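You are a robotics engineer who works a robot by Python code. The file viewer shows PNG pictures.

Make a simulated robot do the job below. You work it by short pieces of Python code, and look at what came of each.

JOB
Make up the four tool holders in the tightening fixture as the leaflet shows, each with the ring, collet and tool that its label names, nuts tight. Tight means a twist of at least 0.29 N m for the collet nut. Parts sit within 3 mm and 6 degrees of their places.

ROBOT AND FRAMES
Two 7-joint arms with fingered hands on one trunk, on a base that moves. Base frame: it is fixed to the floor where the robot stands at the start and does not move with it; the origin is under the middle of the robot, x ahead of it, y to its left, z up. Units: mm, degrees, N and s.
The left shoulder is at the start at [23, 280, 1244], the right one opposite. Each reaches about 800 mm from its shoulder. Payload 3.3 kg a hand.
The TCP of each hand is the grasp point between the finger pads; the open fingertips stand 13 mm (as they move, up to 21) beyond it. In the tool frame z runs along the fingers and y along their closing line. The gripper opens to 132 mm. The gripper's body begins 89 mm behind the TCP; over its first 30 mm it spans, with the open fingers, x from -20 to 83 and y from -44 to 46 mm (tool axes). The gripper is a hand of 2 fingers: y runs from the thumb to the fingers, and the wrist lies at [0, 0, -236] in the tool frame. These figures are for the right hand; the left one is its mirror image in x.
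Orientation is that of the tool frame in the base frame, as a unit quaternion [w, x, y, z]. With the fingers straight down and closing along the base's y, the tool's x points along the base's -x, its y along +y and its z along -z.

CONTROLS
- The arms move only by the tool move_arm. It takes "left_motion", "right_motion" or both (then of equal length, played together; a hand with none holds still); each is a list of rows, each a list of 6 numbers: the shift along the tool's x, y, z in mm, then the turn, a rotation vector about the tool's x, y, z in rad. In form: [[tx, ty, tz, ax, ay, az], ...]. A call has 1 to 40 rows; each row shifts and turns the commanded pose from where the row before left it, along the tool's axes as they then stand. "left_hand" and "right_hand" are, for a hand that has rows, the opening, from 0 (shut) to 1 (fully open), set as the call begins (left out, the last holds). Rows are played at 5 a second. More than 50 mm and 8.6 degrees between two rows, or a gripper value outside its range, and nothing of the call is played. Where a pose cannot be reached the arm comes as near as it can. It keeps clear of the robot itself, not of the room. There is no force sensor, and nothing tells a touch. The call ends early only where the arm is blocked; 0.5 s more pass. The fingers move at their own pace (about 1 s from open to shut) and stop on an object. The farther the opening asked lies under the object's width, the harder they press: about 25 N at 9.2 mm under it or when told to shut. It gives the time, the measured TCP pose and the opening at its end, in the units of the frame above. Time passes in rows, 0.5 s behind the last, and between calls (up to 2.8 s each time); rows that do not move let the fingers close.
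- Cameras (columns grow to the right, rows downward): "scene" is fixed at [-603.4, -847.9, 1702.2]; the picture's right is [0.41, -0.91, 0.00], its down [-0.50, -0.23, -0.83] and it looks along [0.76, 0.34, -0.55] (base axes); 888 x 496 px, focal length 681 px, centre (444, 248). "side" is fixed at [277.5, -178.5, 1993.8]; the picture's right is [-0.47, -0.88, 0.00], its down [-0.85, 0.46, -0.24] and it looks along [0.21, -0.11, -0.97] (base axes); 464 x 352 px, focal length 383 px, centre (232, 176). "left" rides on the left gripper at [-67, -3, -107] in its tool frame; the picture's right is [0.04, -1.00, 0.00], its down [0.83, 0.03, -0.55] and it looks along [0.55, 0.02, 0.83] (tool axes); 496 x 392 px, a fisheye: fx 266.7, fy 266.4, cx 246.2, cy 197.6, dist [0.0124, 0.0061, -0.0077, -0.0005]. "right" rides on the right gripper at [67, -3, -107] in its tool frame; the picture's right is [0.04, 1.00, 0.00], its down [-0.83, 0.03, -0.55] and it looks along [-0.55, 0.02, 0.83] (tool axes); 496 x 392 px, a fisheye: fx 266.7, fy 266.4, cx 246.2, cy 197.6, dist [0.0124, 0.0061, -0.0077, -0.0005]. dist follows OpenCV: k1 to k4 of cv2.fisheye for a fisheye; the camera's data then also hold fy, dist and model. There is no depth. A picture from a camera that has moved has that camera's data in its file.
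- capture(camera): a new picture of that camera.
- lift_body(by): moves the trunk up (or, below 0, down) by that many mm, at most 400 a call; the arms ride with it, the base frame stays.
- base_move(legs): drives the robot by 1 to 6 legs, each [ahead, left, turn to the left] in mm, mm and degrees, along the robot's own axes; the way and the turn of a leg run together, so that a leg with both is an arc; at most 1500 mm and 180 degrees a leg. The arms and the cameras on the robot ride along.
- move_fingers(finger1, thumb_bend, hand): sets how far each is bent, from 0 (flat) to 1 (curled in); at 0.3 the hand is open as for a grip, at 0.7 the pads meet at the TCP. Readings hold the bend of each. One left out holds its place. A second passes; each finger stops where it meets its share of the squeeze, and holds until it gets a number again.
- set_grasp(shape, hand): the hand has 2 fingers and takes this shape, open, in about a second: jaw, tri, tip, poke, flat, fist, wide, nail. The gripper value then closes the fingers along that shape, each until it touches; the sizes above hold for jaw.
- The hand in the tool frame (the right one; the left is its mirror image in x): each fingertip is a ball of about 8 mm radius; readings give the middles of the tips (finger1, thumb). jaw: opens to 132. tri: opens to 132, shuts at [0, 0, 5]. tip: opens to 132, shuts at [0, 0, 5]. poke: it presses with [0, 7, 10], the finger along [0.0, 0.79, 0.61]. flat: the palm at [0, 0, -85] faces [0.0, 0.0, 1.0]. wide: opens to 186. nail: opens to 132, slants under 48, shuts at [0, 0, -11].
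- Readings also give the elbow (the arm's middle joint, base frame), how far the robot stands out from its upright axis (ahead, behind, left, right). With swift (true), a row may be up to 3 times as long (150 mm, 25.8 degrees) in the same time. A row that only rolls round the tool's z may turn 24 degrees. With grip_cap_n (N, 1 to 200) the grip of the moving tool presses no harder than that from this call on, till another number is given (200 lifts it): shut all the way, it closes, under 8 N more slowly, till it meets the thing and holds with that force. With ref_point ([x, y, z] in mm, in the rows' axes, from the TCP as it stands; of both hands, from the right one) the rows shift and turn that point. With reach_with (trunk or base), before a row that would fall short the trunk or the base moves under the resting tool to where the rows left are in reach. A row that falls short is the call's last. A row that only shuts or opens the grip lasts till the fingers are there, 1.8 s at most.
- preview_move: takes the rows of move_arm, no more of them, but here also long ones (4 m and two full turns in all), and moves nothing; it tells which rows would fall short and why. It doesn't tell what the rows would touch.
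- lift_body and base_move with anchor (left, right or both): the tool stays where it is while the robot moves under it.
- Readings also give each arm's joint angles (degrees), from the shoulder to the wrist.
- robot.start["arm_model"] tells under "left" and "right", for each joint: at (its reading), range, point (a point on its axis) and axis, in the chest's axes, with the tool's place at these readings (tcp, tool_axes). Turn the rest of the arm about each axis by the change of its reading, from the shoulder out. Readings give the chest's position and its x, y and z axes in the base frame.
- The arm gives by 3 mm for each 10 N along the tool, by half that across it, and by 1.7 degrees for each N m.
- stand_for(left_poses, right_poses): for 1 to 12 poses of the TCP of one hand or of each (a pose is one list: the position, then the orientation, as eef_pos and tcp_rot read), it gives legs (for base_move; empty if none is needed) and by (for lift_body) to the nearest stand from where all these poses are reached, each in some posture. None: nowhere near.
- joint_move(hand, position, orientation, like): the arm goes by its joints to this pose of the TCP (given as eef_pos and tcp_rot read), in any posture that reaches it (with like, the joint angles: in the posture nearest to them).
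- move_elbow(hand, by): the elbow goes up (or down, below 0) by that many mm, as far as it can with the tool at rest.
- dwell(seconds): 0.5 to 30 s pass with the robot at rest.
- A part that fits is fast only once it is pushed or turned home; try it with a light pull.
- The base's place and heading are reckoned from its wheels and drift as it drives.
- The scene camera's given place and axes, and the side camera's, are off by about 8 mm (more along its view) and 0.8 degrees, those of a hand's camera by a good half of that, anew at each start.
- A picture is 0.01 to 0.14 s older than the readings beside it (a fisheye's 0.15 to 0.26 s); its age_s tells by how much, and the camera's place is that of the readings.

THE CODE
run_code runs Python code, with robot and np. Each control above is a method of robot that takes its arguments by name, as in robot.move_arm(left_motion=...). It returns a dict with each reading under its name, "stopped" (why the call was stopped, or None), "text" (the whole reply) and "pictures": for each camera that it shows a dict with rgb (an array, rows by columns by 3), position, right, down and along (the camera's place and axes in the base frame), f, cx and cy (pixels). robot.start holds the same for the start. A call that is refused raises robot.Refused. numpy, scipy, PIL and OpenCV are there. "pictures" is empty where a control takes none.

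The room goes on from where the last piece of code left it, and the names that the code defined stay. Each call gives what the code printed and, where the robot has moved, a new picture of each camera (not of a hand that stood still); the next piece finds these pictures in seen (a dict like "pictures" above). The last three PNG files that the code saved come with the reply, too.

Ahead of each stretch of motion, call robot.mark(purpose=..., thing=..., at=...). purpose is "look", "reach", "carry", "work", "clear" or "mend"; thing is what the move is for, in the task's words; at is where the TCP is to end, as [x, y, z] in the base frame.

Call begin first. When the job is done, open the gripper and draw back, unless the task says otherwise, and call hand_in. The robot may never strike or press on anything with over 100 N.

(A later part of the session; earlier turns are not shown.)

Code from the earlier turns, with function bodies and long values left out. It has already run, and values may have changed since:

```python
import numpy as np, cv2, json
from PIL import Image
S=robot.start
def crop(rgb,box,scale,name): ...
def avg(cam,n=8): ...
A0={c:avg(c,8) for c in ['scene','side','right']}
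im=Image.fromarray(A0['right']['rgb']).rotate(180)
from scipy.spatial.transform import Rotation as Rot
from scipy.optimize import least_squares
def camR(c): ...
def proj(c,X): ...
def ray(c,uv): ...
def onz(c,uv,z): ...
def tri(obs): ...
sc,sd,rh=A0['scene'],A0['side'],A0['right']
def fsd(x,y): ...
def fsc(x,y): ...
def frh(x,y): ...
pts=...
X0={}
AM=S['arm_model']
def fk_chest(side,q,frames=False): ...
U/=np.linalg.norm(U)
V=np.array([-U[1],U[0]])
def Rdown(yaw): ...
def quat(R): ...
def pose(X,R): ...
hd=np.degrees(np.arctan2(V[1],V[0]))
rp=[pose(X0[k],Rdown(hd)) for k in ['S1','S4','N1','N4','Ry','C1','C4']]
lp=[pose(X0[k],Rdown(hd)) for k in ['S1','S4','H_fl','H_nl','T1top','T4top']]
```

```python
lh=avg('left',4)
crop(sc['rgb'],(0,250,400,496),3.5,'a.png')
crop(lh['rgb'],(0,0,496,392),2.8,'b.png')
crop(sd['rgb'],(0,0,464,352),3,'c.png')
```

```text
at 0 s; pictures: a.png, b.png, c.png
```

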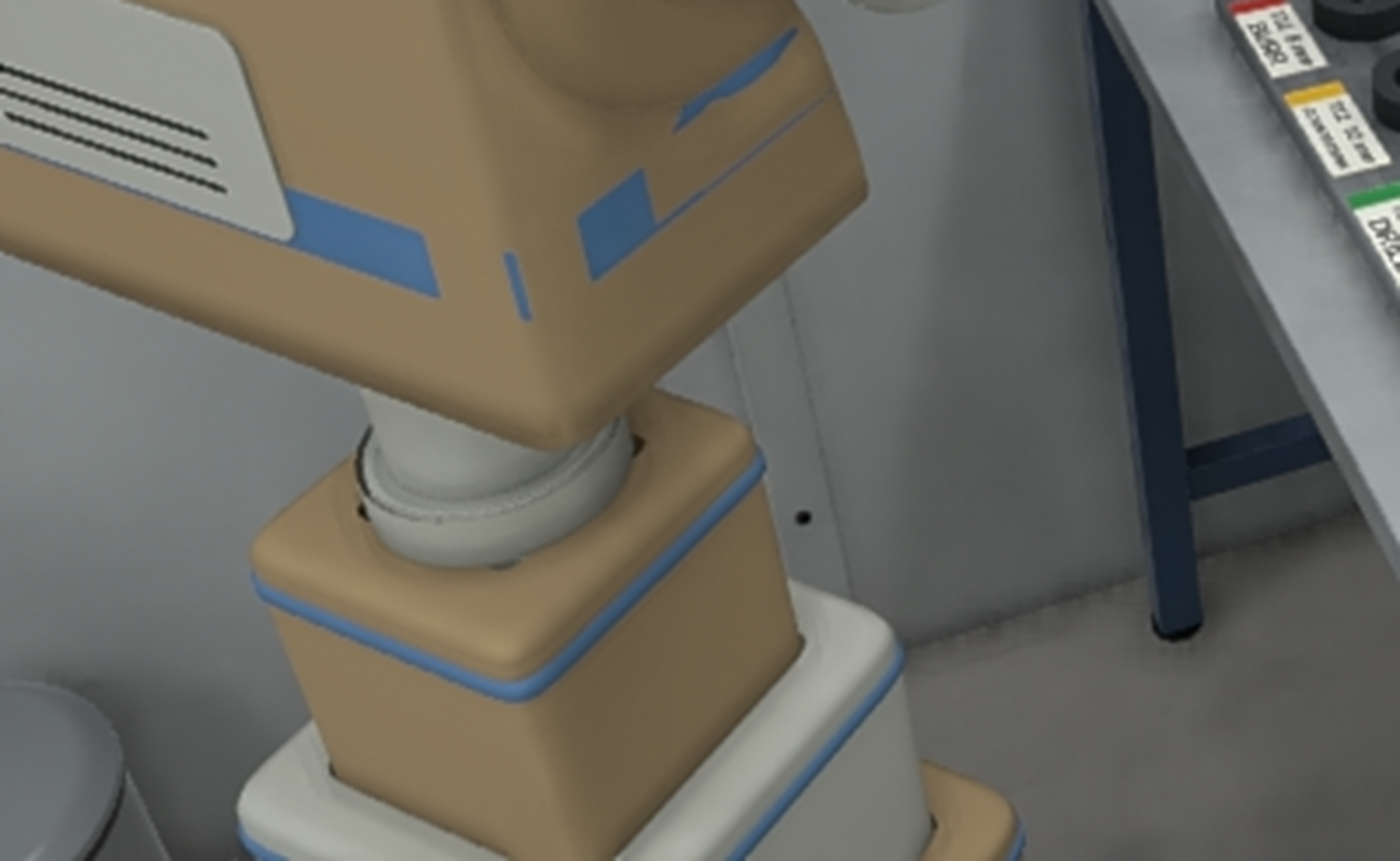

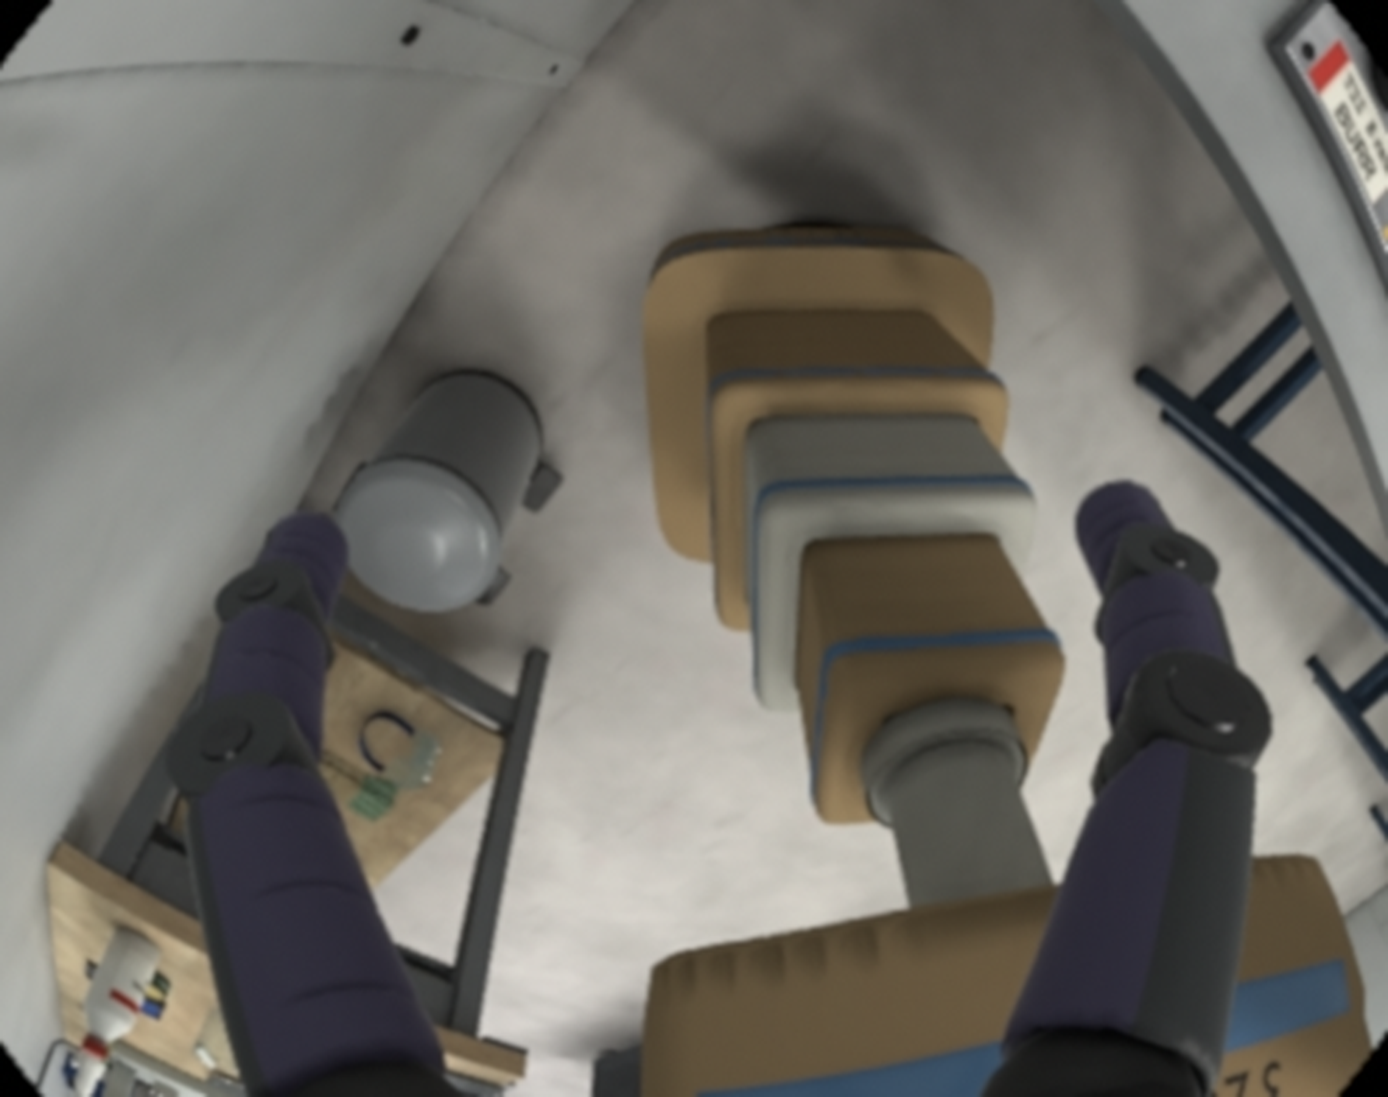

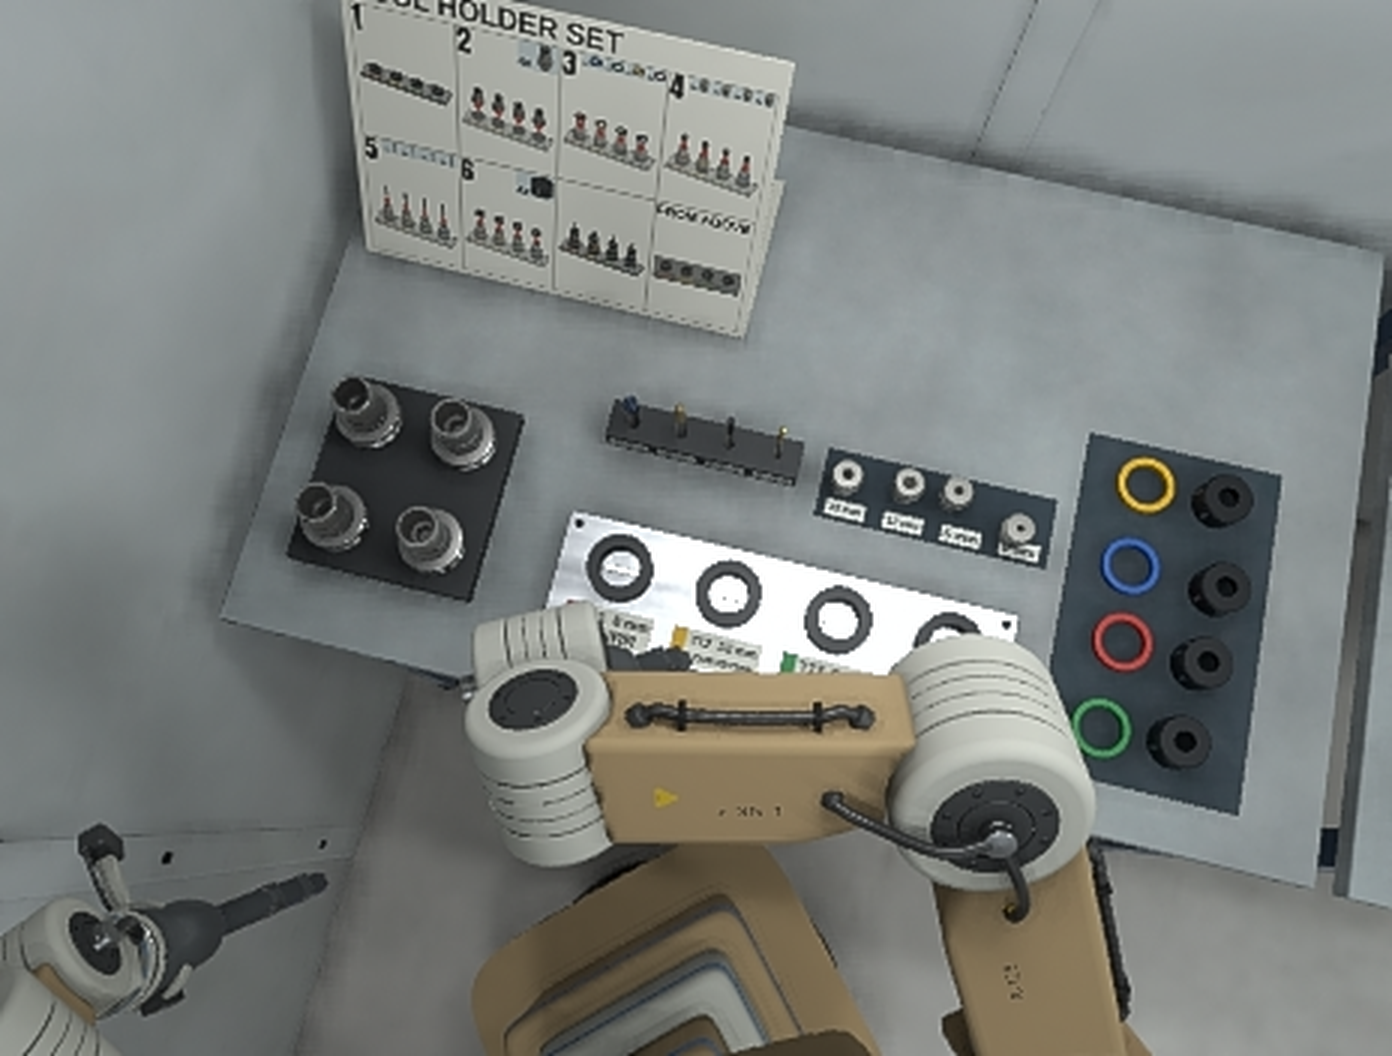

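```python
def uv(X): X=np.array(X); return np.array([X[:2]@U,X[:2]@V,X[2]])
for p in [(405,680),(355,860),(300,1000)]:
    print('wall foot side',uv(onz(sd,(p[0]/3,p[1]/3),0)[0]))
for p in [(636,0),(420,290),(305,500)]:
    print('wall foot left',uv(onz(lh,(p[0]/2.8,p[1]/2.8),0)[0]))
print('leg',uv(onz(sc,(1177/3.5,250+635/3.5),0)[0]), uv(onz(lh,(1143/2.8,377/2.8),0)[0]))
print('bin',uv(onz(lh,(470/2.8,430/2.8),0)[0]))
# column corners (front right at blue stripe)
print('tan top',tri([(sc,(765/3.5,250+462/3.5)),(lh,(1058/2.8,640/2.8))]))
print('grey',tri([(sc,(903/3.5,250+660/3.5)),(lh,(1030/2.8,490/2.8))]))
print('tan low',tri([(sc,(1022/3.5,250+835/3.5)),(lh,(1003/2.8,382/2.8))]))
print('chest FR bottom',tri([(sc,(866/3.5,250+195/3.5)),(lh,(1312/2.8,862/2.8))]))
print('base FL',tri([(sd,(475/3,980/3)),(lh,(660/2.8,275/2.8))]),'base FR',tri([(sd,(750/3,843/3)),(lh,(980/2.8,275/2.8))]))
```

```text
wall foot side [-597.37  422.58    0.  ]
wall foot side [-588.41  116.43    0.  ]
wall foot side [-607.23 -113.03    0.  ]
wall foot left [-597.04  300.07    0.  ]
wall foot left [-593.42 -284.18    0.  ]
wall foot left [-581.88 -798.34    0.  ]
leg [-486.54  408.72    0.  ] [495.17 460.38   0.  ]
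bin [-380.4  -449.89    0.  ]
tan top (array([ 70.51, -96.37, 796.25]), [[5.1, -0.7], [-3.1, 2.6]])
grey (array([ 105.41, -130.66,  623.48]), [[5.8, -1.5], [-3.2, 2.7]])
tan low (array([ 142.48, -164.24,  442.16]), [[6.7, -2.3], [-3.4, 3.0]])
chest FR bottom (array([  57.52, -216.39, 1025.71]), [[5.5, -1.4], [-3.8, 2.5]])
base FL (array([224.05, 216.49, 207.2 ]), [[0.0, -0.0], [-0.0, 0.0]]) base FR (array([ 209.4 , -234.72,  174.66]), [[-0.1, -2.2], [-1.1, 2.0]])
at 0 s; pictures: none, as the robot has not moved
```

```python
def ik_chest(side,pos,R,q0,w=0.02):
    rg=np.array(AM[side]['range'])
    def f(q):
        p,Rt=fk_chest(side,q)
        return np.r_[p-pos,200*Rot.from_matrix(Rt@R.T).as_rotvec(),w*(q-q0)]
    r=least_squares(f,np.clip(q0,rg[:,0]+1.1,rg[:,1]-1.1),bounds=(rg[:,0]+1,rg[:,1]-1))
    return r.x,np.linalg.norm(r.fun[:6])
def test(side,u,v,z,ub,vb,yaw=0):
    pos=np.array([v-vb-4.3,-(u-ub),z-1243.]); q0=np.array(AM[side]['at'])
    return ik_chest(side,pos,Rdown(yaw),q0)
for vb in (240,260):
  print('vb',vb)
  for side,L in (('left',[('Hfl',-475,624,915),('Hnr',-378,516,915),('Hnr up',-378,516,1030),('S1',-187,535,930),('S4',146,535,930),('S4up',146,535,1060),('T4',-62,685,915),('T4up',-62,685,1050)]),
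               ('right',[('S1',-187,535,900),('S1up',-187,535,1060),('S4',146,535,960),('S4up',146,535,1060),('Rg',309,494,850),('Rgup',309,494,950),('N1',388,750,860),('Ry',313,750,850),('C1',13,678,870),('C1up',13,678,1000)])):
    for n,u,v,z in L:
        q,e=test(side,u,v,z,-20,vb); print(side,n,np.round(q),round(e,1))
```

```text
vb 240
left Hfl [ 117.   51. -143.   91.  -58.   16. -143.] 0.0
left Hnr [ 117.   57. -133.  130.  -65.   -2. -113.] 0.0
left Hnr up [ 136.   59. -124.  134.  -80.   21. -110.] 0.0
left S1 [ 110.   18. -118.  124.  -62.    4.  -78.] 0.0
left S4 [ 88. -22. -93.  72. -73.  -2. -86.] 61.4
left S4up [ 122.  -22. -100.   78.  -59.   30.  -70.] 57.6
left T4 [ 103.  -16. -132.   57.  -56.   34. -101.] 0.0
left T4up [ 121.  -16. -131.   59.  -60.   51. -102.] 0.0
right S1 [ 81. -22. -91.  69. -74.  -9.  89.] 62.6
right S1up [ 122.  -22. -100.   78.  -59.   30.  110.] 58.3
right S4 [ 113.   19. -114.  125.  -64.    9.  103.] 0.0
right S4up [ 127.   22. -106.  125.  -69.   28.  102.] 0.0
right Rg [ 102.   51. -135.  130.  -57.  -15.   71.] 0.0
right Rgup [ 121.   55. -128.  140.  -69.    3.   80.] 0.0
right N1 [  91.   20. -146.   38.  -49.   42.   34.] 0.1
right Ry [  93.   14. -144.   48.  -47.   36.   46.] 0.0
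right C1 [  95.  -18. -132.   51.  -57.   30.   77.] 0.0
right C1up [ 113.  -16. -125.   58.  -65.   40.   76.] 0.0
vb 260
left Hfl [ 118.   55. -143.   97.  -60.   13. -142.] 0.0
left Hnr [ 117.   60. -133.  135.  -67.   -4. -111.] 0.0
left Hnr up [ 137.   62. -123.  139.  -81.   21. -107.] 0.0
left S1 [ 110.   18. -118.  129.  -62.    2.  -73.] 0.0
left S4 [ 88. -22. -92.  75. -74.  -2. -83.] 61.2
left S4up [123. -22. -99.  81. -58.  30. -67.] 56.3
left T4 [ 103.  -13. -126.   65.  -58.   28.  -98.] 0.0
left T4up [ 122.  -13. -124.   66.  -64.   44. -100.] 0.0
right S1 [ 80. -22. -91.  72. -75. -10.  92.] 62.2
right S1up [123. -22. -99.  81. -58.  30. 113.] 57.1
right S4 [ 114.   19. -113.  130.  -64.    8.  108.] 0.0
right S4up [ 128.   23. -104.  130.  -68.   28.  108.] 0.0
right Rg [ 101.   52. -135.  134.  -58.  -18.   74.] 0.0
right Rgup [ 133.   49. -146.  143.  -56.    2.   81.] 4.9
right N1 [  96.   25. -145.   53.  -47.   34.   38.] 0.0
right Ry [  95.   20. -139.   58.  -50.   28.   46.] 0.0
right C1 [  96.  -15. -126.   60.  -59.   23.   80.] 0.0
right C1up [ 113.  -12. -119.   67.  -67.   34.   80.] 0.0
at 0 s; pictures: none, as the robot has not moved
```

```python
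def rob_pos(u,v,z,ub,vb,h,zc=1243.):
    a=np.radians(h); f=np.array([-np.sin(a),np.cos(a)]); l=np.array([-np.cos(a),-np.sin(a)])
    d=np.array([u-ub,v-vb]); return np.array([d@f-4.3,d@l,z-zc])
def margin(side,q):
    rg=np.array(AM[side]['range']); return np.min(np.minimum(q-rg[:,0],rg[:,1]-q)[:6]/np.array([1,1,1,1,1,1]))
def ik_m(side,pos,R,q0):
    rg=np.array(AM[side]['range']); lo=rg[:,0].copy(); lo[3]=25
    def f(q):
        p,Rt=fk_chest(side,q)
        pen=np.maximum(0,18-np.minimum(q-lo,rg[:,1]-q))
        return np.r_[5*(p-pos),1000*Rot.from_matrix(Rt@R.T).as_rotvec(),0.3*pen,0.01*(q-q0)]
    r=least_squares(f,q0,max_nfev=30)
    q=r.x; return q,np.min(np.minimum(q-lo,rg[:,1]-q)[:6])-np.linalg.norm(r.fun[:3])
LT=[(-475,624,915),(-378,516,1020),(-187,535,930),(146,535,930),(146,535,1040)]
RT=[(-187,535,900),(-187,535,1060),(146,535,1060),(309,494,930),(388,750,860),(-210,685,915),(-210,685,1050)]
import time; t=time.time()
for side,T,H,UB,VB in (('left',LT,(-10,-20,-30),(-20,40,100),(180,230)),('right',RT,(20,30,42),(-100,-50,0),(140,190,230))):
    for h in H:
        for ub in UB:
            for vb in VB:
                ms=[ik_m(side,rob_pos(*p,ub,vb,h),Rdown(0),np.array(AM[side]['at']))[1] for p in T]
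                if min(ms)>0: print(side,h,ub,vb,np.round(ms))
print(time.time()-t)
```

```text
left -10 100 230 [ 9. 18.  5. 12. 14.]
left -20 40 180 [ 0. 11.  6. 13. 14.]
12.967662334442139
at 0 s; pictures: none, as the robot has not moved
```

```python
import itertools
t=time.time()
res=[]
for h,ub,vb,zc in itertools.product((30,42,55),(-140,-90,-40,10),(130,180,220),(1243,1330)):
    ms=[ik_m('right',rob_pos(*p,ub,vb,h,zc),Rdown(0),np.array(AM['right']['at']))[1] for p in RT]
    res.append((min(ms),h,ub,vb,zc,np.round(ms)))
for r in sorted(res,key=lambda r:-r[0])[:14]: print(r)
print(time.time()-t)
```

```text
(np.float64(-86.16217347149708), 30, 10, 180, 1243, array([  5.,   5.,  -1., -86.,  18., -68., -49.]))
(np.float64(-90.97850509585383), 42, 10, 130, 1243, array([ 23.,  18.,  -5., -91.,  17., -23., -23.]))
(np.float64(-91.61469156076055), 30, -40, 180, 1243, array([ 17.,  18.,  -6., -92.,  18., -12., -12.]))
(np.float64(-93.2471562621512), 30, -90, 220, 1243, array([ 21.,  18., -21., -93.,  17.,  20.,  18.]))
(np.float64(-96.68086705659778), 30, -40, 220, 1330, array([ 14.,  16., -17., -97.,  18.,  -6.,   8.]))
(np.float64(-98.52909872539657), 30, -90, 180, 1243, array([ 22.,  18.,  -9., -99.,  18.,  18.,  11.]))
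(np.float64(-100.72285134549551), 30, -40, 130, 1243, array([  18.,   17.,    7., -101.,    9.,  -57.,  -41.]))
(np.float64(-101.3066923945175), 42, 10, 130, 1330, array([  18.,   19.,   -5., -101.,  -28.,  -58.,  -20.]))
(np.float64(-102.50215939654572), 30, -40, 180, 1330, array([  15.,   18.,   -7., -103.,   18.,  -34.,   -9.]))
(np.float64(-102.5309094021326), 30, -140, 220, 1243, array([  22.,   18.,  -25., -103.,   18.,   22.,   18.]))
(np.float64(-103.14537527078444), 30, -90, 220, 1330, array([  20.,   18.,  -21., -103.,  -23.,   18.,   21.]))
(np.float64(-106.74863514995485), 30, -90, 130, 1243, array([  23.,   18.,   -6., -107.,  -51.,  -12.,  -15.]))
(np.float64(-107.0871956413588), 30, -140, 180, 1243, array([  22.,   18.,  -27., -107.,    6.,   18.,   17.]))
(np.float64(-108.43597972012844), 30, -90, 180, 1330, array([  23.,   18.,  -10., -108.,   14.,    7.,   17.]))
24.384019374847412
at 0 s; pictures: none, as the robot has not moved
```

```python
res=[]
for h,ub,vb,zc in itertools.product((-10,-20,-30,-42),(-20,30,80,130),(160,200,240),(1243,1330)):
    ms=[ik_m('left',rob_pos(*p,ub,vb,h,zc),Rdown(0),np.array(AM['left']['at']))[1] for p in LT]
    res.append((min(ms),h,ub,vb,zc,np.round(ms)))
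for r in sorted(res,key=lambda r:-r[0])[:14]: print(r)
```

```text
(np.float64(8.588124168239556), -20, 30, 160, 1330, array([11., 17., 18.,  9., 11.]))
(np.float64(6.822902665599768), -20, 80, 160, 1243, array([ 7., 18., 11., 20., 18.]))
(np.float64(6.630559290049934), -10, 80, 240, 1330, array([12., 15., 13.,  7.,  9.]))
(np.float64(6.008237211540423), -10, 130, 240, 1330, array([ 6., 24., 14., 16., 18.]))
(np.float64(5.955401195088351), -20, 80, 160, 1330, array([ 6., 24., 18., 18., 21.]))
(np.float64(4.9484152438218345), -20, 30, 160, 1243, array([ 5., 12., 12., 11., 11.]))
(np.float64(3.1410370382759716), -10, 130, 240, 1243, array([ 6., 21.,  3., 17., 18.]))
(np.float64(2.1329275368514176), -10, 80, 240, 1243, array([ 7., 11.,  2.,  8., 10.]))
(np.float64(1.4102620109177029), -20, 30, 200, 1243, array([ 8.,  6.,  1., 11., 11.]))
(np.float64(1.3193326062542134), -10, 80, 160, 1330, array([ 4.,  1., 18.,  5.,  8.]))
(np.float64(0.957486963395263), -10, 130, 200, 1330, array([ 1., 11., 18., 17., 18.]))
(np.float64(-1.0479902004275183), -10, 80, 200, 1330, array([ 8., -1., 19.,  7.,  9.]))
(np.float64(-4.612082655250886), -10, 30, 240, 1330, array([15.,  3., 15., -5., -2.]))
(np.float64(-5.270189239317036), -20, -20, 200, 1330, array([17.,  1., 16., -5., -1.]))
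at 0 s; pictures: none, as the robot has not moved
```

```python
RT=[(-187,535,890),(-187,535,1050),(146,535,960),(146,535,1050),(309,494,850),(309,494,900),(388,750,860),(-210,685,915),(-210,685,980)]
res=[]
for h,ub,vb,zc in itertools.product((0,8,16),(-170,-140,-110),(200,230,260),(1243,1190)):
    ms=[ik_m('right',rob_pos(*p,ub,vb,h,zc),Rdown(0),np.array(AM['right']['at']))[1] for p in RT]
    res.append((round(min(ms)),h,ub,vb,zc,np.round(ms)))
for r in sorted(res,key=lambda r:-r[0])[:14]: print(r)
```

```text
(-16, 0, -140, 260, 1190, array([  2.,   5.,   6.,  11.,   6.,  -4., -14., -16., -14.]))
(-22, 0, -110, 260, 1190, array([ -5.,  -2.,   7.,  11.,   7.,   2.,  -2., -22., -19.]))
(-24, 0, -170, 260, 1190, array([  7.,  11.,   7.,  12.,   4.,  -8., -24., -10.,  -9.]))
(-38, 0, -140, 230, 1190, array([  1.,   3.,  14.,  18.,  10.,   2., -38., -27., -22.]))
(-45, 8, -110, 200, 1190, array([  4.,   4.,  12.,  16.,   6.,  -5., -20., -45., -39.]))
(-60, 0, -140, 230, 1243, array([  0.,   3.,  15.,  15.,  19.,  11., -60., -43., -25.]))
(-66, 0, -110, 230, 1190, array([ -6.,  -4.,  15.,  18.,   8.,   6., -24., -66., -59.]))
(-67, 0, -170, 230, 1190, array([  8.,  10.,  15.,  14.,   8.,  -1., -67., -13., -11.]))
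(-84, 0, -110, 230, 1243, array([ -7.,  -4.,  16.,  16.,  18.,   8., -34., -84., -64.]))
(-90, 0, -170, 230, 1243, array([  7.,  10.,  16.,  16.,  19.,   9., -90., -17., -12.]))
(-96, 0, -140, 200, 1190, array([  0.,   1.,  18.,  17.,  13.,   6., -96., -76., -69.]))
(-97, 16, -110, 260, 1190, array([ 11.,  15., -14.,  -8., -97., -92.,  12.,   5.,   4.]))
(-101, 8, -110, 260, 1190, array([   3.,    7.,   -4.,    1., -101.,  -98.,   15.,  -11.,  -10.]))
(-101, 16, -110, 230, 1190, array([  13.,   15.,   -6.,   -1., -101.,  -98.,   14.,    0.,   -0.]))
at 0 s; pictures: none, as the robot has not moved
```

```python
def Rq(q): return Rot.from_quat([q[1],q[2],q[3],q[0]]).as_matrix()
def rows_through(p0,R0,way):
    rows=[];p=np.array(p0,float);R=R0
    for X,Rn in way:
        X=np.array(X,float)
        rows.append([float(x) for x in np.r_[R.T@(X-p),Rot.from_matrix(R.T@Rn).as_rotvec()]]); p=X;R=Rn
    return rows
def prev(side,T,ub,vb,h,zc=1243):
    way=[]
    for p in T:
        X=rob_pos(*p[:3],ub,vb,h,zc)+np.array([7.7,-1.2,1243]); way.append((X,Rdown(p[3] if len(p)>3 else 0)))
    rows=rows_through(S[side+'_eef_pos'],Rq(S[side+'_tcp_rot']),way)
    return robot.preview_move(**{side+'_motion':rows})
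T=[(146,535,1040),(309,494,900),(309,494,850),(309,494,950),(146,535,1000),(388,750,950),(388,750,860),(388,750,950),(-187,535,1050),(-187,535,890),(-187,535,1050),(-210,685,1000),(-210,685,915)]
for st in [(-125,255,8,1243),(-125,255,8,1200),(-115,262,12,1200),(-140,260,3,1200),(-100,240,15,1220)]:
    r=prev('right',T,*st); print(st,r['text'])
```

```text
(-125, 255, 8, 1243) right hand would fall short: row 1, 2, 3, 4, 5, 12, 13 (row 1: joint 3, 4 at its end (1 is at the shoulder); short by 13.0 mm and 0.0 degrees; no clear posture reaches the last pose from here; it does with the base 71.0 mm ahead and 71.0 to the left; it does with the tool turned by [15.0, 0.0, 0.0] degrees about the base axes; with reach_with the robot looks for a place from which the rows are in reach)
right fingertips at the last pose, as now bent (base frame): [[440.0, 97.0, 911.0], [440.0, -51.0, 911.0]]
(-125, 255, 8, 1200) right hand would fall short: row 2, 3, 4, 5, 10, 11, 12, 13 (row 2: joint 3, 4 at its end (1 is at the shoulder); short by 208.0 mm and 0.0 degrees; no clear posture reaches the last pose from here; it does with the base 100.0 mm ahead and 0.0 to the left; it does with the tool turned by [15.0, 0.0, 0.0] degrees about the base axes; with reach_with the robot looks for a place from which the rows are in reach)
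right fingertips at the last pose, as now bent (base frame): [[440.0, 97.0, 954.0], [440.0, -51.0, 954.0]]
(-115, 262, 12, 1200) right hand would fall short: row 1, 2, 3, 4, 5, 6, 12, 13 (row 1: joint 4 at its end (1 is at the shoulder); short by 36.0 mm and 0.0 degrees; no clear posture reaches the last pose from here; it does with the base 100.0 mm ahead and 0.0 to the left; it does with the tool turned by [15.0, 0.0, 0.0] degrees about the base axes; with reach_with the robot looks for a place from which the rows are in reach)
right fingertips at the last pose, as now bent (base frame): [[436.0, 78.0, 954.0], [436.0, -70.0, 954.0]]
(-140, 260, 3, 1200) right hand would fall short: row 2, 4, 7, 9, 10, 11, 12, 13 (row 2: joint 3, 5 at its end (1 is at the shoulder); short by 55.0 mm and 0.0 degrees; no clear posture reaches the last pose from here; it does with the base 71.0 mm ahead and 71.0 to the left; it does with the tool turned by [15.0, 0.0, 0.0] degrees about the base axes; with reach_with the robot looks for a place from which the rows are in reach)
right fingertips at the last pose, as now bent (base frame): [[431.0, 121.0, 954.0], [431.0, -27.0, 954.0]]
(-100, 240, 15, 1220) right hand would fall short: row 1, 2, 3, 4, 5, 6, 12, 13 (row 1: joint 4 at its end (1 is at the shoulder); short by 35.0 mm and 0.0 degrees; no clear posture reaches the last pose from here; it does with the base 100.0 mm ahead and 0.0 to the left; it does with the tool turned by [15.0, 0.0, 0.0] degrees about the base axes; with reach_with the robot looks for a place from which the rows are in reach)
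right fingertips at the last pose, as now bent (base frame): [[461.0, 64.0, 934.0], [461.0, -84.0, 934.0]]
at 0 s; pictures: scene, side
```

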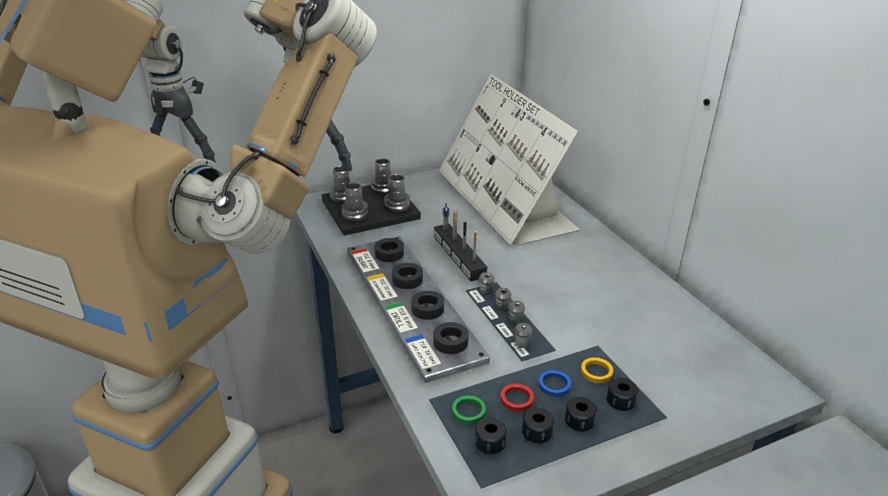

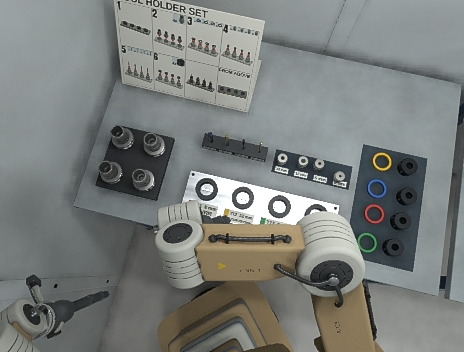

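```python
def rotv(a,ang):
    return Rot.from_rotvec(np.outer(ang,a)).as_matrix()
rng=np.random.default_rng(0); N=3000000
rg=np.array(AM['right']['range'])
q=rng.uniform(rg[:4,0],rg[:4,1],(N,4))
_,_,P0,A0x=fk_chest('right',[0]*7,True)
R=np.tile(np.eye(3),(N,1,1)); t=np.zeros((N,3))
def step(R,t,i,ang):
    Ri=rotv(A0x[i],np.radians(ang)); t=np.einsum('nij,nj->ni',R,P0[i]-Ri@P0[i])+t; return R@Ri,t
for i in range(4):
    R,t=step(R,t,i,q[:,i])
    if i==2: el=R@P0[3]+t
d=-R[:,2,:]  # down in local
# tool z = Rx(-q5) Ry(-q6) (0,0,-1)
q6=np.degrees(np.arcsin(np.clip(d[:,0],-1,1))); q5=np.degrees(np.arctan2(-d[:,1],-d[:,2]))
fl=np.abs(q5)>90; q5=np.where(fl,q5-180*np.sign(q5),q5); q6=np.where(fl,np.sign(q6)*180-q6,q6)
R,t=step(R,t,4,q5); R,t=step(R,t,5,q6)
tcp=R@np.array([18.2,-280.35,-795.5])+t; zc_=R@np.array([0,0,-1.])
print(zc_[:3])
Q=np.c_[q,q5,q6]; lo=rg[:6,0].copy(); lo[3]=25
mg=np.minimum(Q-lo,rg[:6,1]-Q).min(1)
ok=(mg>0)&(el[:,0]>-150)
WS=dict(tcp=tcp[ok],Q=Q[ok],mg=mg[ok]); del R,t,tcp,el,d
for z in (-220,-300,-390,-480):
    s=(np.abs(WS['tcp'][:,2]-z)<14)&(WS['Q'][:,2]<0)
    T=WS['tcp'][s]; M=WS['mg'][s]
    print('z',z,' left:',' '.join('%4d'%y for y in range(100,-700,-50)))
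    for x in range(550,100,-50):
        print('   ahead %4d'%x,' '.join((lambda k:'%4d'%M[k].max() if k.any() else '   .')((np.abs(T[:,0]-x)<13)&(np.abs(T[:,1]-y)<13)) for y in range(100,-700,-50)))
```

```text
[[-0. -0. -1.]
 [ 0.  0. -1.]
 [-0.  0. -1.]]
z -220  left:  100   50    0  -50 -100 -150 -200 -250 -300 -350 -400 -450 -500 -550 -600 -650
   ahead  550    .    .    .    .    .    6    4    3    0    4    2    .    .    .    .    .
   ahead  500    .    .    .    .    9   13   15   11   12    6    7    0    3    5    .    .
   ahead  450    .    .    .    9   18   20   18   15   14   13    9    8    5    .    4    .
   ahead  400    .    .    5   16   21   23   19   14   17   14    7    4    6    3    6    6
   ahead  350    .    1   11   20   24   25   22   20   16   13   10    2    4   12   12   16
   ahead  300    .    3   11   22   26   22   17   18   14   13    8    6   18   22   22   22
   ahead  250    .    4   11   22   20   12    7    4    4    7    6   14   23   22   21   24
   ahead  200    .    3   11   18   10    2    .    .    .    .    2    9   17   22   22   24
   ahead  150    .    1    9   11    3    .    .    .    .    .    .    0   10   19   22   22
z -300  left:  100   50    0  -50 -100 -150 -200 -250 -300 -350 -400 -450 -500 -550 -600 -650
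   ahead  550    .    .    .    .    .   11   11    9    8   10    .    .    .    .    .    .
   ahead  500    .    .    .    1   10   16   13   12   16   14   11    5    9    .    .    .
   ahead  450    .    .    .   11   16   21   20   19   17   18   15   15   13   10    6    .
   ahead  400    .    .    7   16   21   22   21   18   17   18   15   13   12   10   12    3
   ahead  350    .    1   12   19   25   22   23   21   19   17   15   14   11   11   18   12
   ahead  300    .    2   12   19   25   23   20   19   17   15   15   15   19   25   23   27
   ahead  250    .    2   10   19   23   13    9    6    6    8   10   19   27   30   30   32
   ahead  200    .    .    8   17   12    6    .    .    .    .    3   11   20   29   31   31
   ahead  150    .    .    4    9    3    .    .    .    .    .    .    3   11   22   30   30
z -390  left:  100   50    0  -50 -100 -150 -200 -250 -300 -350 -400 -450 -500 -550 -600 -650
   ahead  550    .    .    .    .    .    .    .    .    .    .    .    .    .    .    .    .
   ahead  500    .    .    .    .    0   16   15   19   19   21   17    8    .    .    .    .
   ahead  450    .    .    0    7   17   20   20   23   21   17   22   19   17   11    .    .
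   ahead  400    .    .    7   16   24   24   22   23   23   20   22   22   21   20   13    .
   ahead  350    .    .   10   18   20   24   24   23   21   18   21   22   20   20   20   14
   ahead  300    .    2    9   18   25   23   23   22   21   21   20   21   21   19   20   18
   ahead  250    .    2    8   17   23   22   17   16   16   19   20   18   24   29   31   23
   ahead  200    .    .    7   14   19   12    9    7    7    9   13   20   28   38   42   41
   ahead  150    .    .    3    9   12    7    1    .    .    0    6   13   21   31   40   43
z -480  left:  100   50    0  -50 -100 -150 -200 -250 -300 -350 -400 -450 -500 -550 -600 -650
   ahead  550    .    .    .    .    .    .    .    .    .    .    .    .    .    .    .    .
   ahead  500    .    .    .    .    .   12   17   17   12    4    .    .    .    .    .    .
   ahead  450    .    .    .    0   12   23   24   24   24   27   20   18    7    .    .    .
   ahead  400    .    .    4   12   19   26   25   27   25   27   29   29   26   20    0    .
   ahead  350    .    .    8   17   23   24   24   22   28   27   27   31   30   30   20    2
   ahead  300    .    2   11   15   24   22   26   27   27   27   30   31   31   31   30   24
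   ahead  250    .    3   13   17   22   20   25   25   25   27   30   33   35   35   36   33
   ahead  200    .   10   11   13   18   23   22   21   21   23   29   34   37   41   42   40
   ahead  150    3   10   10   13   17   17   16   16   17   19   24   29   35   44   51   49
at 0 s; pictures: none, as the robot has not moved
```

```python
del WS,Q,q,mg,q5,q6
def cropi(rgb,cx,cy,w,h,scale,rot=False,gamma=1.0):
    x0=int(round(cx-w/2)); y0=int(round(cy-h/2))
    a=np.array(Image.fromarray(rgb).crop((x0,y0,x0+w,y0+h)))
    a=(255*(a/255.)**gamma).astype(np.uint8)
    a=cv2.resize(a,None,fx=scale,fy=scale,interpolation=cv2.INTER_CUBIC)
    return a[::-1,::-1].copy() if rot else a
def save(a,name): Image.fromarray(a).save(name)
a=np.hstack([cropi(rh['rgb'],*frh(*p),50,50,7,True,0.7) for p in [(909,655),(1068,785),(1222,908),(1352,1020)]])
b=np.hstack([cropi(sc['rgb'],*fsc(*p),50,50,7,False,0.7) for p in [(267,326),(322,404),(383,491),(452,590)]])
save(np.vstack([a,b]),'a.png')
save(np.hstack([cropi(rh['rgb'],*frh(665,400),130,120,5,True,0.8),cropi(sc['rgb'],368,195,130,120,5,False,0.8)]),'b.png')
```

```text
at 0 s; pictures: a.png, b.png
```

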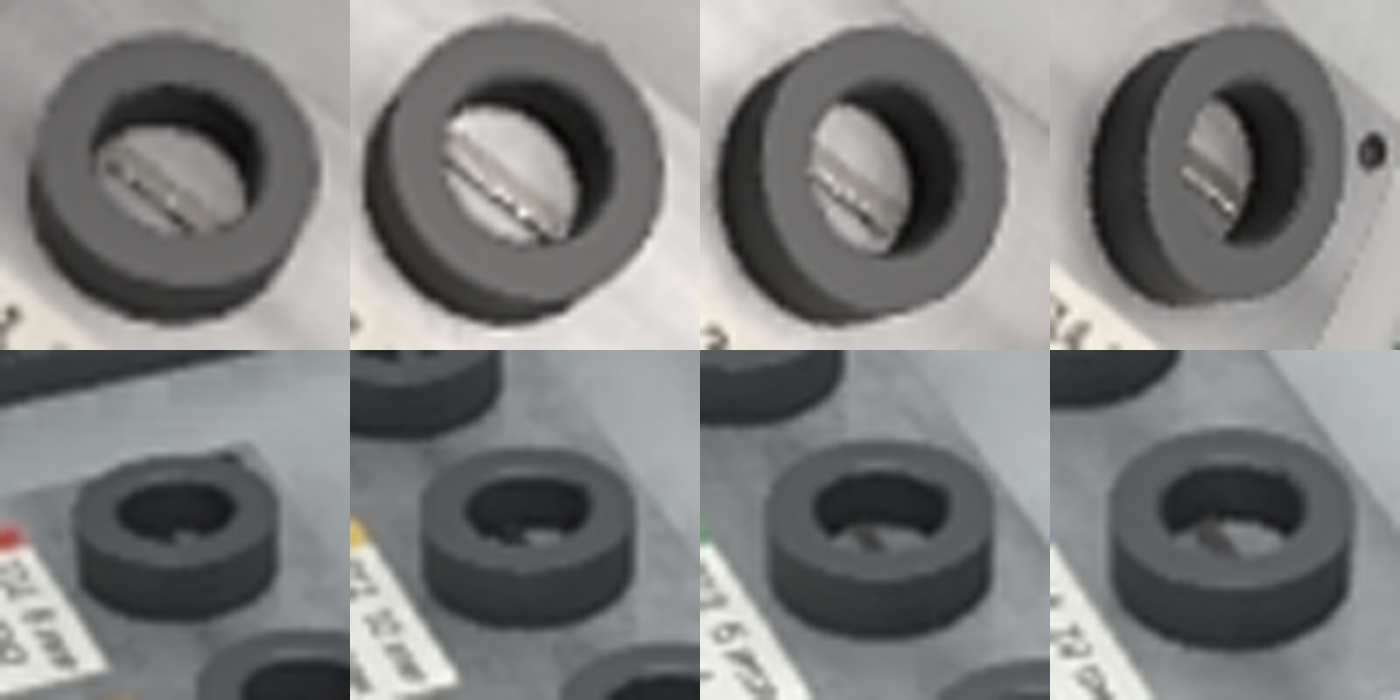

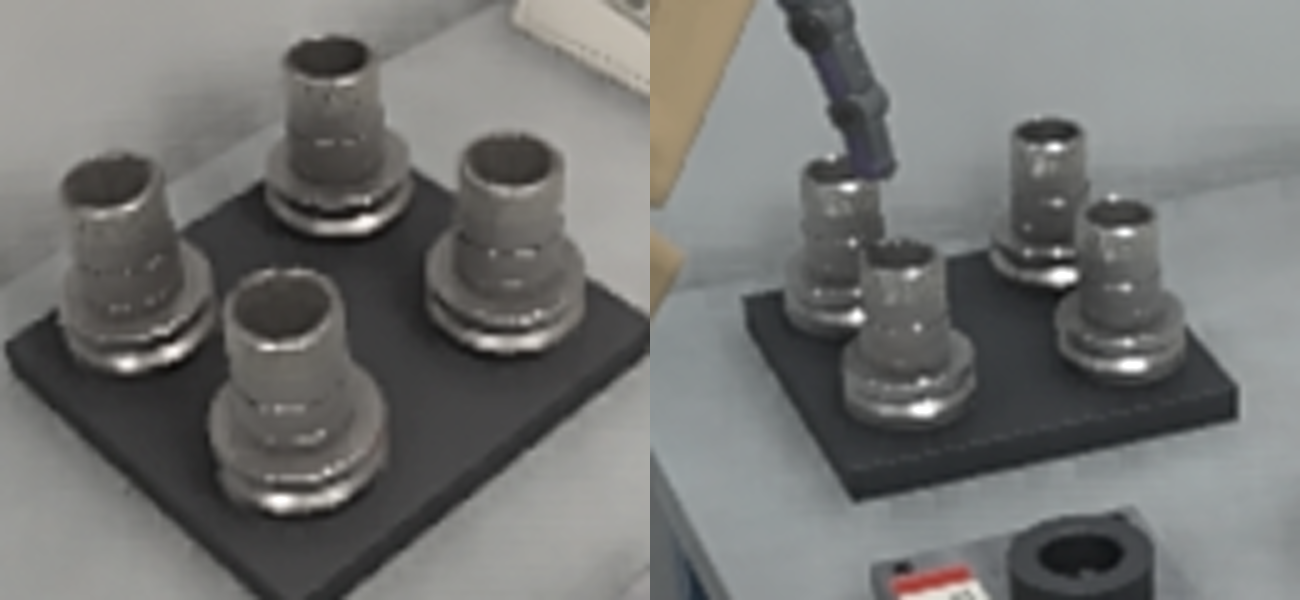

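```python
def leg_to(state,xy,head):
    x,y,h=state['robot x, y, heading']; th=np.radians(head-h)
    d=Rot.from_euler('z',-h,degrees=True).as_matrix()[:2,:2]@(np.array(xy)-[x,y])
    if abs(th)>1e-6:
        d=Rot.from_euler('z',-th/2).as_matrix()[:2,:2]@d*(th/2)/np.sin(th/2)
    return [float(d[0]),float(d[1]),float(head-h)]
def W(u,v,z): return np.r_[u*U+v*V,z]
xy=W(60,165,0)[:2]; leg=leg_to(S,xy,hd-18); print(xy,leg)
robot.mark(purpose='reach',thing='tool holders (stand for the left hand)',at=[float(x) for x in W(13,572,1095)])
st=robot.base_move(legs=[leg]); print(st['text'])
```

```text
[  81.68 -155.41] [152.05848680625232, -98.52712910705746, -60.29233494601877]
time_s: 3.0
left_eef_pos: [414.5, -393.7, 1094.8]
left_tcp_rot: [0.0, 0.5, 0.866, 0.002]
left_width: 132.0
left_shape: jaw
left_bend: [0.3, 0.3]
left_fingertips: [[0.3, 74.3, 5.1], [-0.2, -75.5, 4.4]]
left_joint angles: [131.9, 18.2, -112.7, 103.3, -72.7, 35.6, -97.3]
left_elbow: [503.6, -194.3, 1423.7]
right_eef_pos: [144.6, -560.4, 1150.4]
right_tcp_rot: [-0.001, 0.499, 0.866, 0.0]
right_width: 131.9
right_shape: jaw
right_bend: [0.3, 0.3]
right_fingertips: [[-0.2, 73.5, 5.5], [-0.3, -74.0, 5.1]]
right_joint angles: [136.2, 11.0, -111.1, 90.1, -79.8, 44.2, 74.7]
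right_elbow: [-69.6, -515.2, 1443.0]
trunk travel left (down, up): [-525.0, 236.0]
robot x, y, heading: [80.6, -151.7, -60.0]
stands out: [463.0, 301.0, 408.0, 375.0]
chest position: [83.4, -162.6, 1243.2]
chest axes: [[0.5011, -0.8652, -0.0188], [0.8653, 0.5012, 0.0003], [0.0092, -0.0164, 0.9998]]
at 3 s; pictures: scene, right, left, side
```

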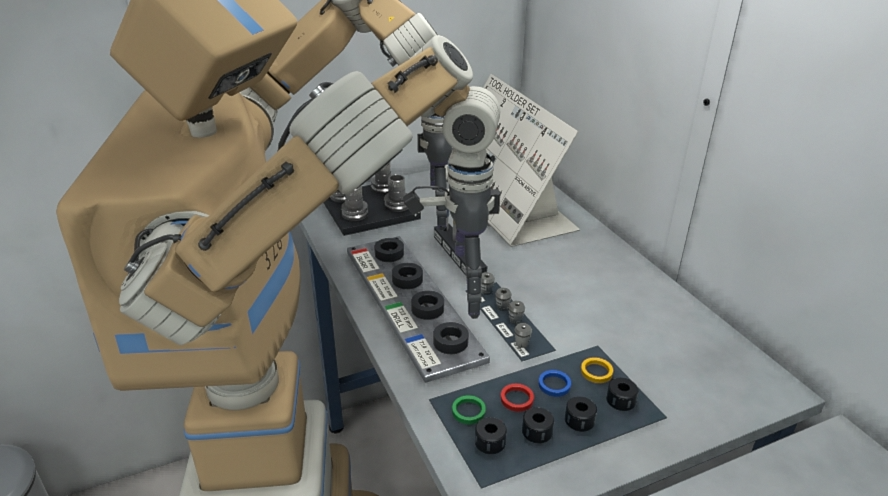

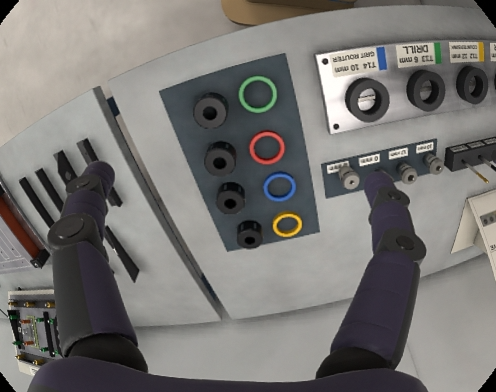

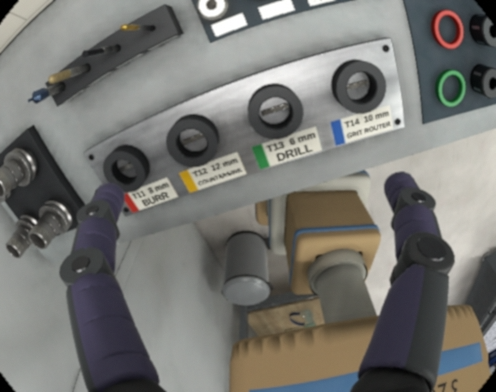

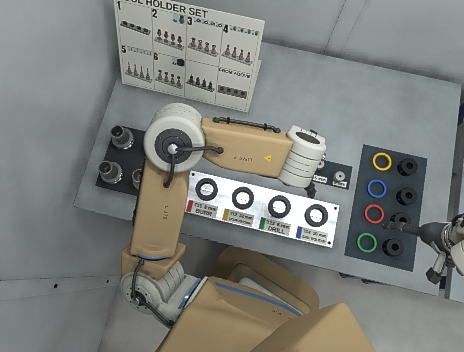

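```python
VW={}
def snap(name,cam,n=6):
    q=avg(cam,n); q['cam']=cam; q['stand']=STAND
    if cam in('left','right'):
        q['tcp']=np.array(st[cam+'_eef_pos']); q['Rt']=Rq(st[cam+'_tcp_rot']); q['width']=st[cam+'_width']; q['tips']=np.array(st[cam+'_fingertips'])
    VW[name]=q; return q
STAND=1
l1=snap('l1','left'); r1=snap('r1','right'); sd1=snap('sd1','side'); sc1=snap('sc1','scene')
for c in (l1,r1):
    print(c['Rt'].T@(c['position']-c['tcp']),'\n',(c['Rt'].T@camR(c)).round(4).tolist())
save(cropi(l1['rgb'],248,130,496,260,3),'a.png')
save(cropi(r1['rgb'],323,150,346,220,4,True),'b.png')
```

```text
[ -63.55   -0.99 -106.63] 
 [[0.0412, 0.8324, 0.5526], [-0.9991, 0.0354, 0.0212], [-0.0019, -0.553, 0.8332]]
[  67.69   -2.7  -104.18] 
 [[0.0413, -0.8328, -0.5521], [0.9991, 0.0346, 0.0225], [0.0004, -0.5526, 0.8335]]
at 3 s; pictures: a.png, b.png
```

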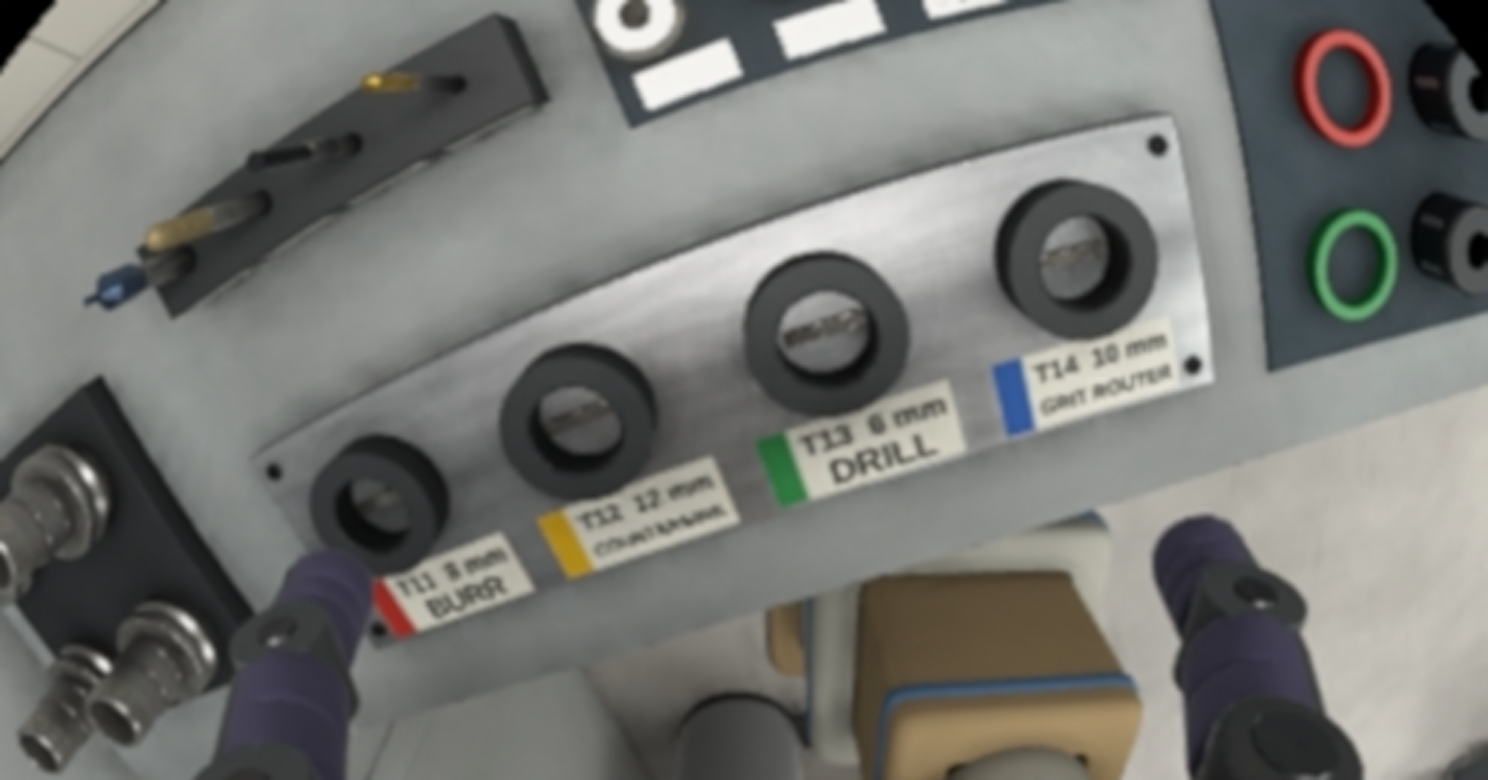

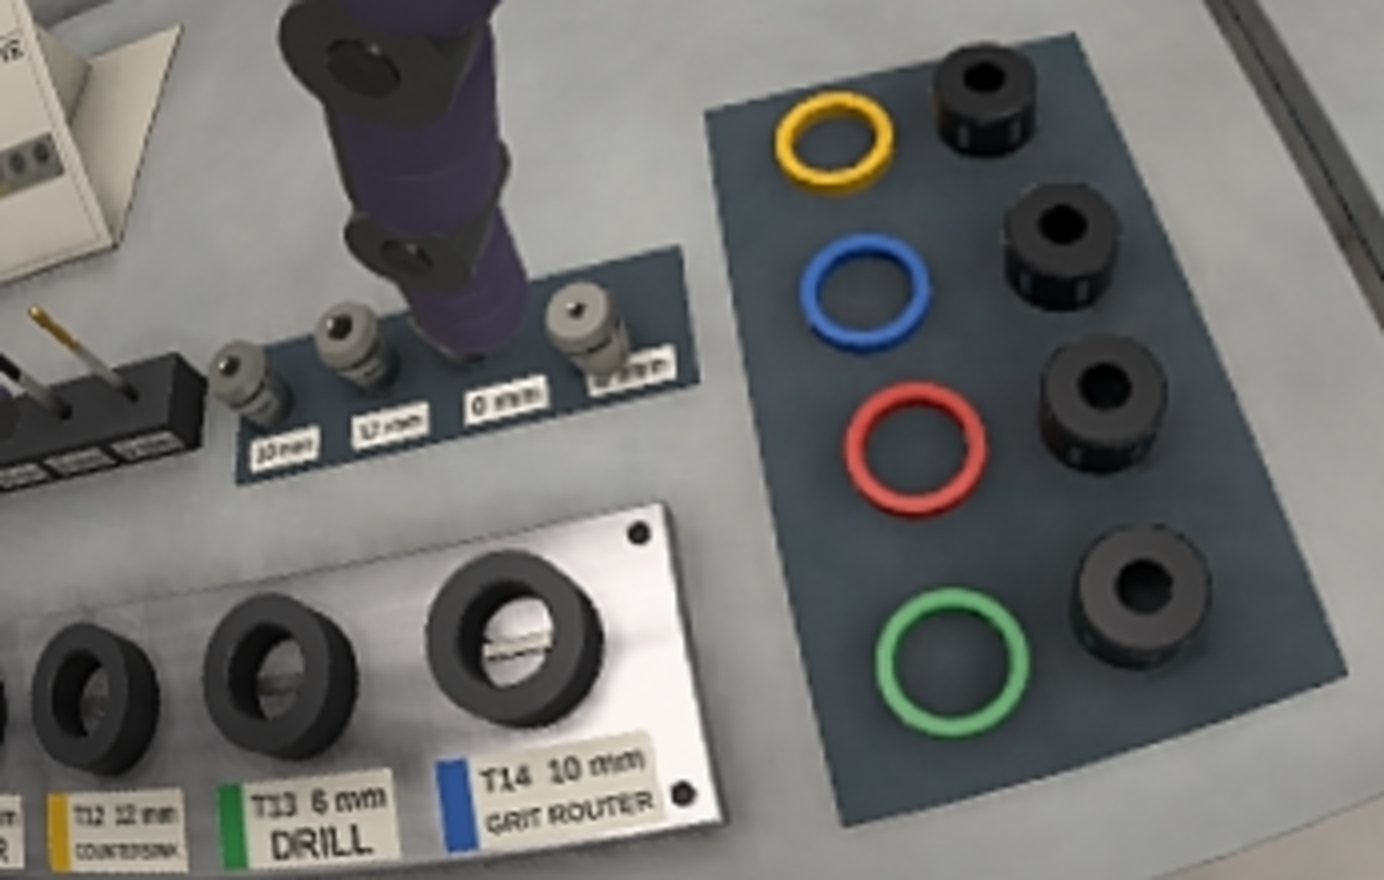

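```python
r=robot.capture(camera='left'); print(r.keys())
for nm,c in (('st',st['pictures']['left']),('seen',seen['left']),('l1',l1),('now',r['pictures']['left'])):
    print(nm,c['position'],c['right'].round(4).tolist(),c['along'].round(4).tolist(),c['age_s'])
for nm,c in (('st',st['pictures']['right']),('seen',seen['right']),('r1',r1)):
    print(nm,c['position'],c['right'].round(4).tolist(),c['along'].round(4).tolist(),c['age_s'])
print(st['left_eef_pos'],st['left_tcp_rot'])
for s in ('left','right'):
    for nm,z in (('S',S),('st',st)):
        c=z['pictures'][s]; R=Rq(z[s+'_tcp_rot']); print(s,nm,R.T@(c['position']-z[s+'_eef_pos']))
        p,_=fk_chest(s,z[s+'_joint angles']); print('  fk',np.array(z['chest position'])+np.array(z['chest axes']).T@p-z[s+'_eef_pos'])
r=robot.preview_move(left_motion=[[0,0,0,0,0,0]]); print(r.keys(), r['text'])
import os; print(os.listdir('.'))
```

```text
dict_keys(['stopped', 'text', 'taken', 'pictures'])
Traceback (most recent call last):
  File "code17", line 3, in <module>
    for nm,c in (('st',st['pictures']['left']),('seen',seen['left']),('l1',l1),('now',r['pictures']['left'])):
                       ~~~~~~~~~~~~~~^^^^^^^^
KeyError: 'left'
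at 3 s; pictures: none, as the robot has not moved
```

```python
for nm,c in (('seen',seen['left']),('l1',l1),('now',r['pictures']['left'])):
    print(nm,c['position'],c['right'].round(4).tolist(),c['along'].round(4).tolist(),c['age_s'])
for nm,c in (('seen',seen['right']),('r1',r1)):
    print(nm,c['position'],c['right'].round(4).tolist(),c['along'].round(4).tolist(),c['age_s'])
print(st['left_eef_pos'],st['left_tcp_rot'])
for s in ('left','right'):
    for nm,z,c in (('S',S,S['pictures'][s]),('st',st,seen[s])):
        R=Rq(z[s+'_tcp_rot']); print(s,nm,R.T@(c['position']-z[s+'_eef_pos']))
        p,_=fk_chest(s,z[s+'_joint angles']); print('  fk',np.array(z['chest position'])+np.array(z['chest axes']).T@p-z[s+'_eef_pos'])
import os; print(os.listdir('.'))
```

```text
seen [ 445.2 -449.6 1201.3] [-0.8859, -0.4639, -0.0015] [-0.2562, 0.492, -0.832] 0.209
l1 [ 445.2 -449.6 1201.3] [-0.8859, -0.4639, -0.0015] [-0.2562, 0.492, -0.832] 0.209
now [ 445.2 -449.6 1201.3] [-0.8859, -0.4639, -0.0015] [-0.2562, 0.492, -0.832] 0.209
seen [ 108.5 -503.3 1254.7] [0.8437, 0.5368, -0.0013] [0.2949, -0.4655, -0.8344] 0.186
r1 [ 108.5 -503.3 1254.7] [0.8437, 0.5368, -0.0013] [0.2949, -0.4655, -0.8344] 0.186
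[414.5, -393.7, 1094.8] [0.0, 0.5, 0.866, 0.002]
left S [ -66.6    -1.08 -105.5 ]
  fk [-4.24  0.86  2.37]
left st [ -63.55   -0.99 -106.63]
  fk [-2.39  6.04  2.48]
right S [  66.41   -2.61 -105.96]
  fk [-4.33  0.92  2.  ]
right st [  67.69   -2.7  -104.18]
  fk [-3.37  4.04  0.48]
['now.json', '.link', '.new', 'a.png', '.mark', 'c.png', '.shown', 'printed.txt', 'pics', 'b.png']
at 3 s; pictures: none, as the robot has not moved
```

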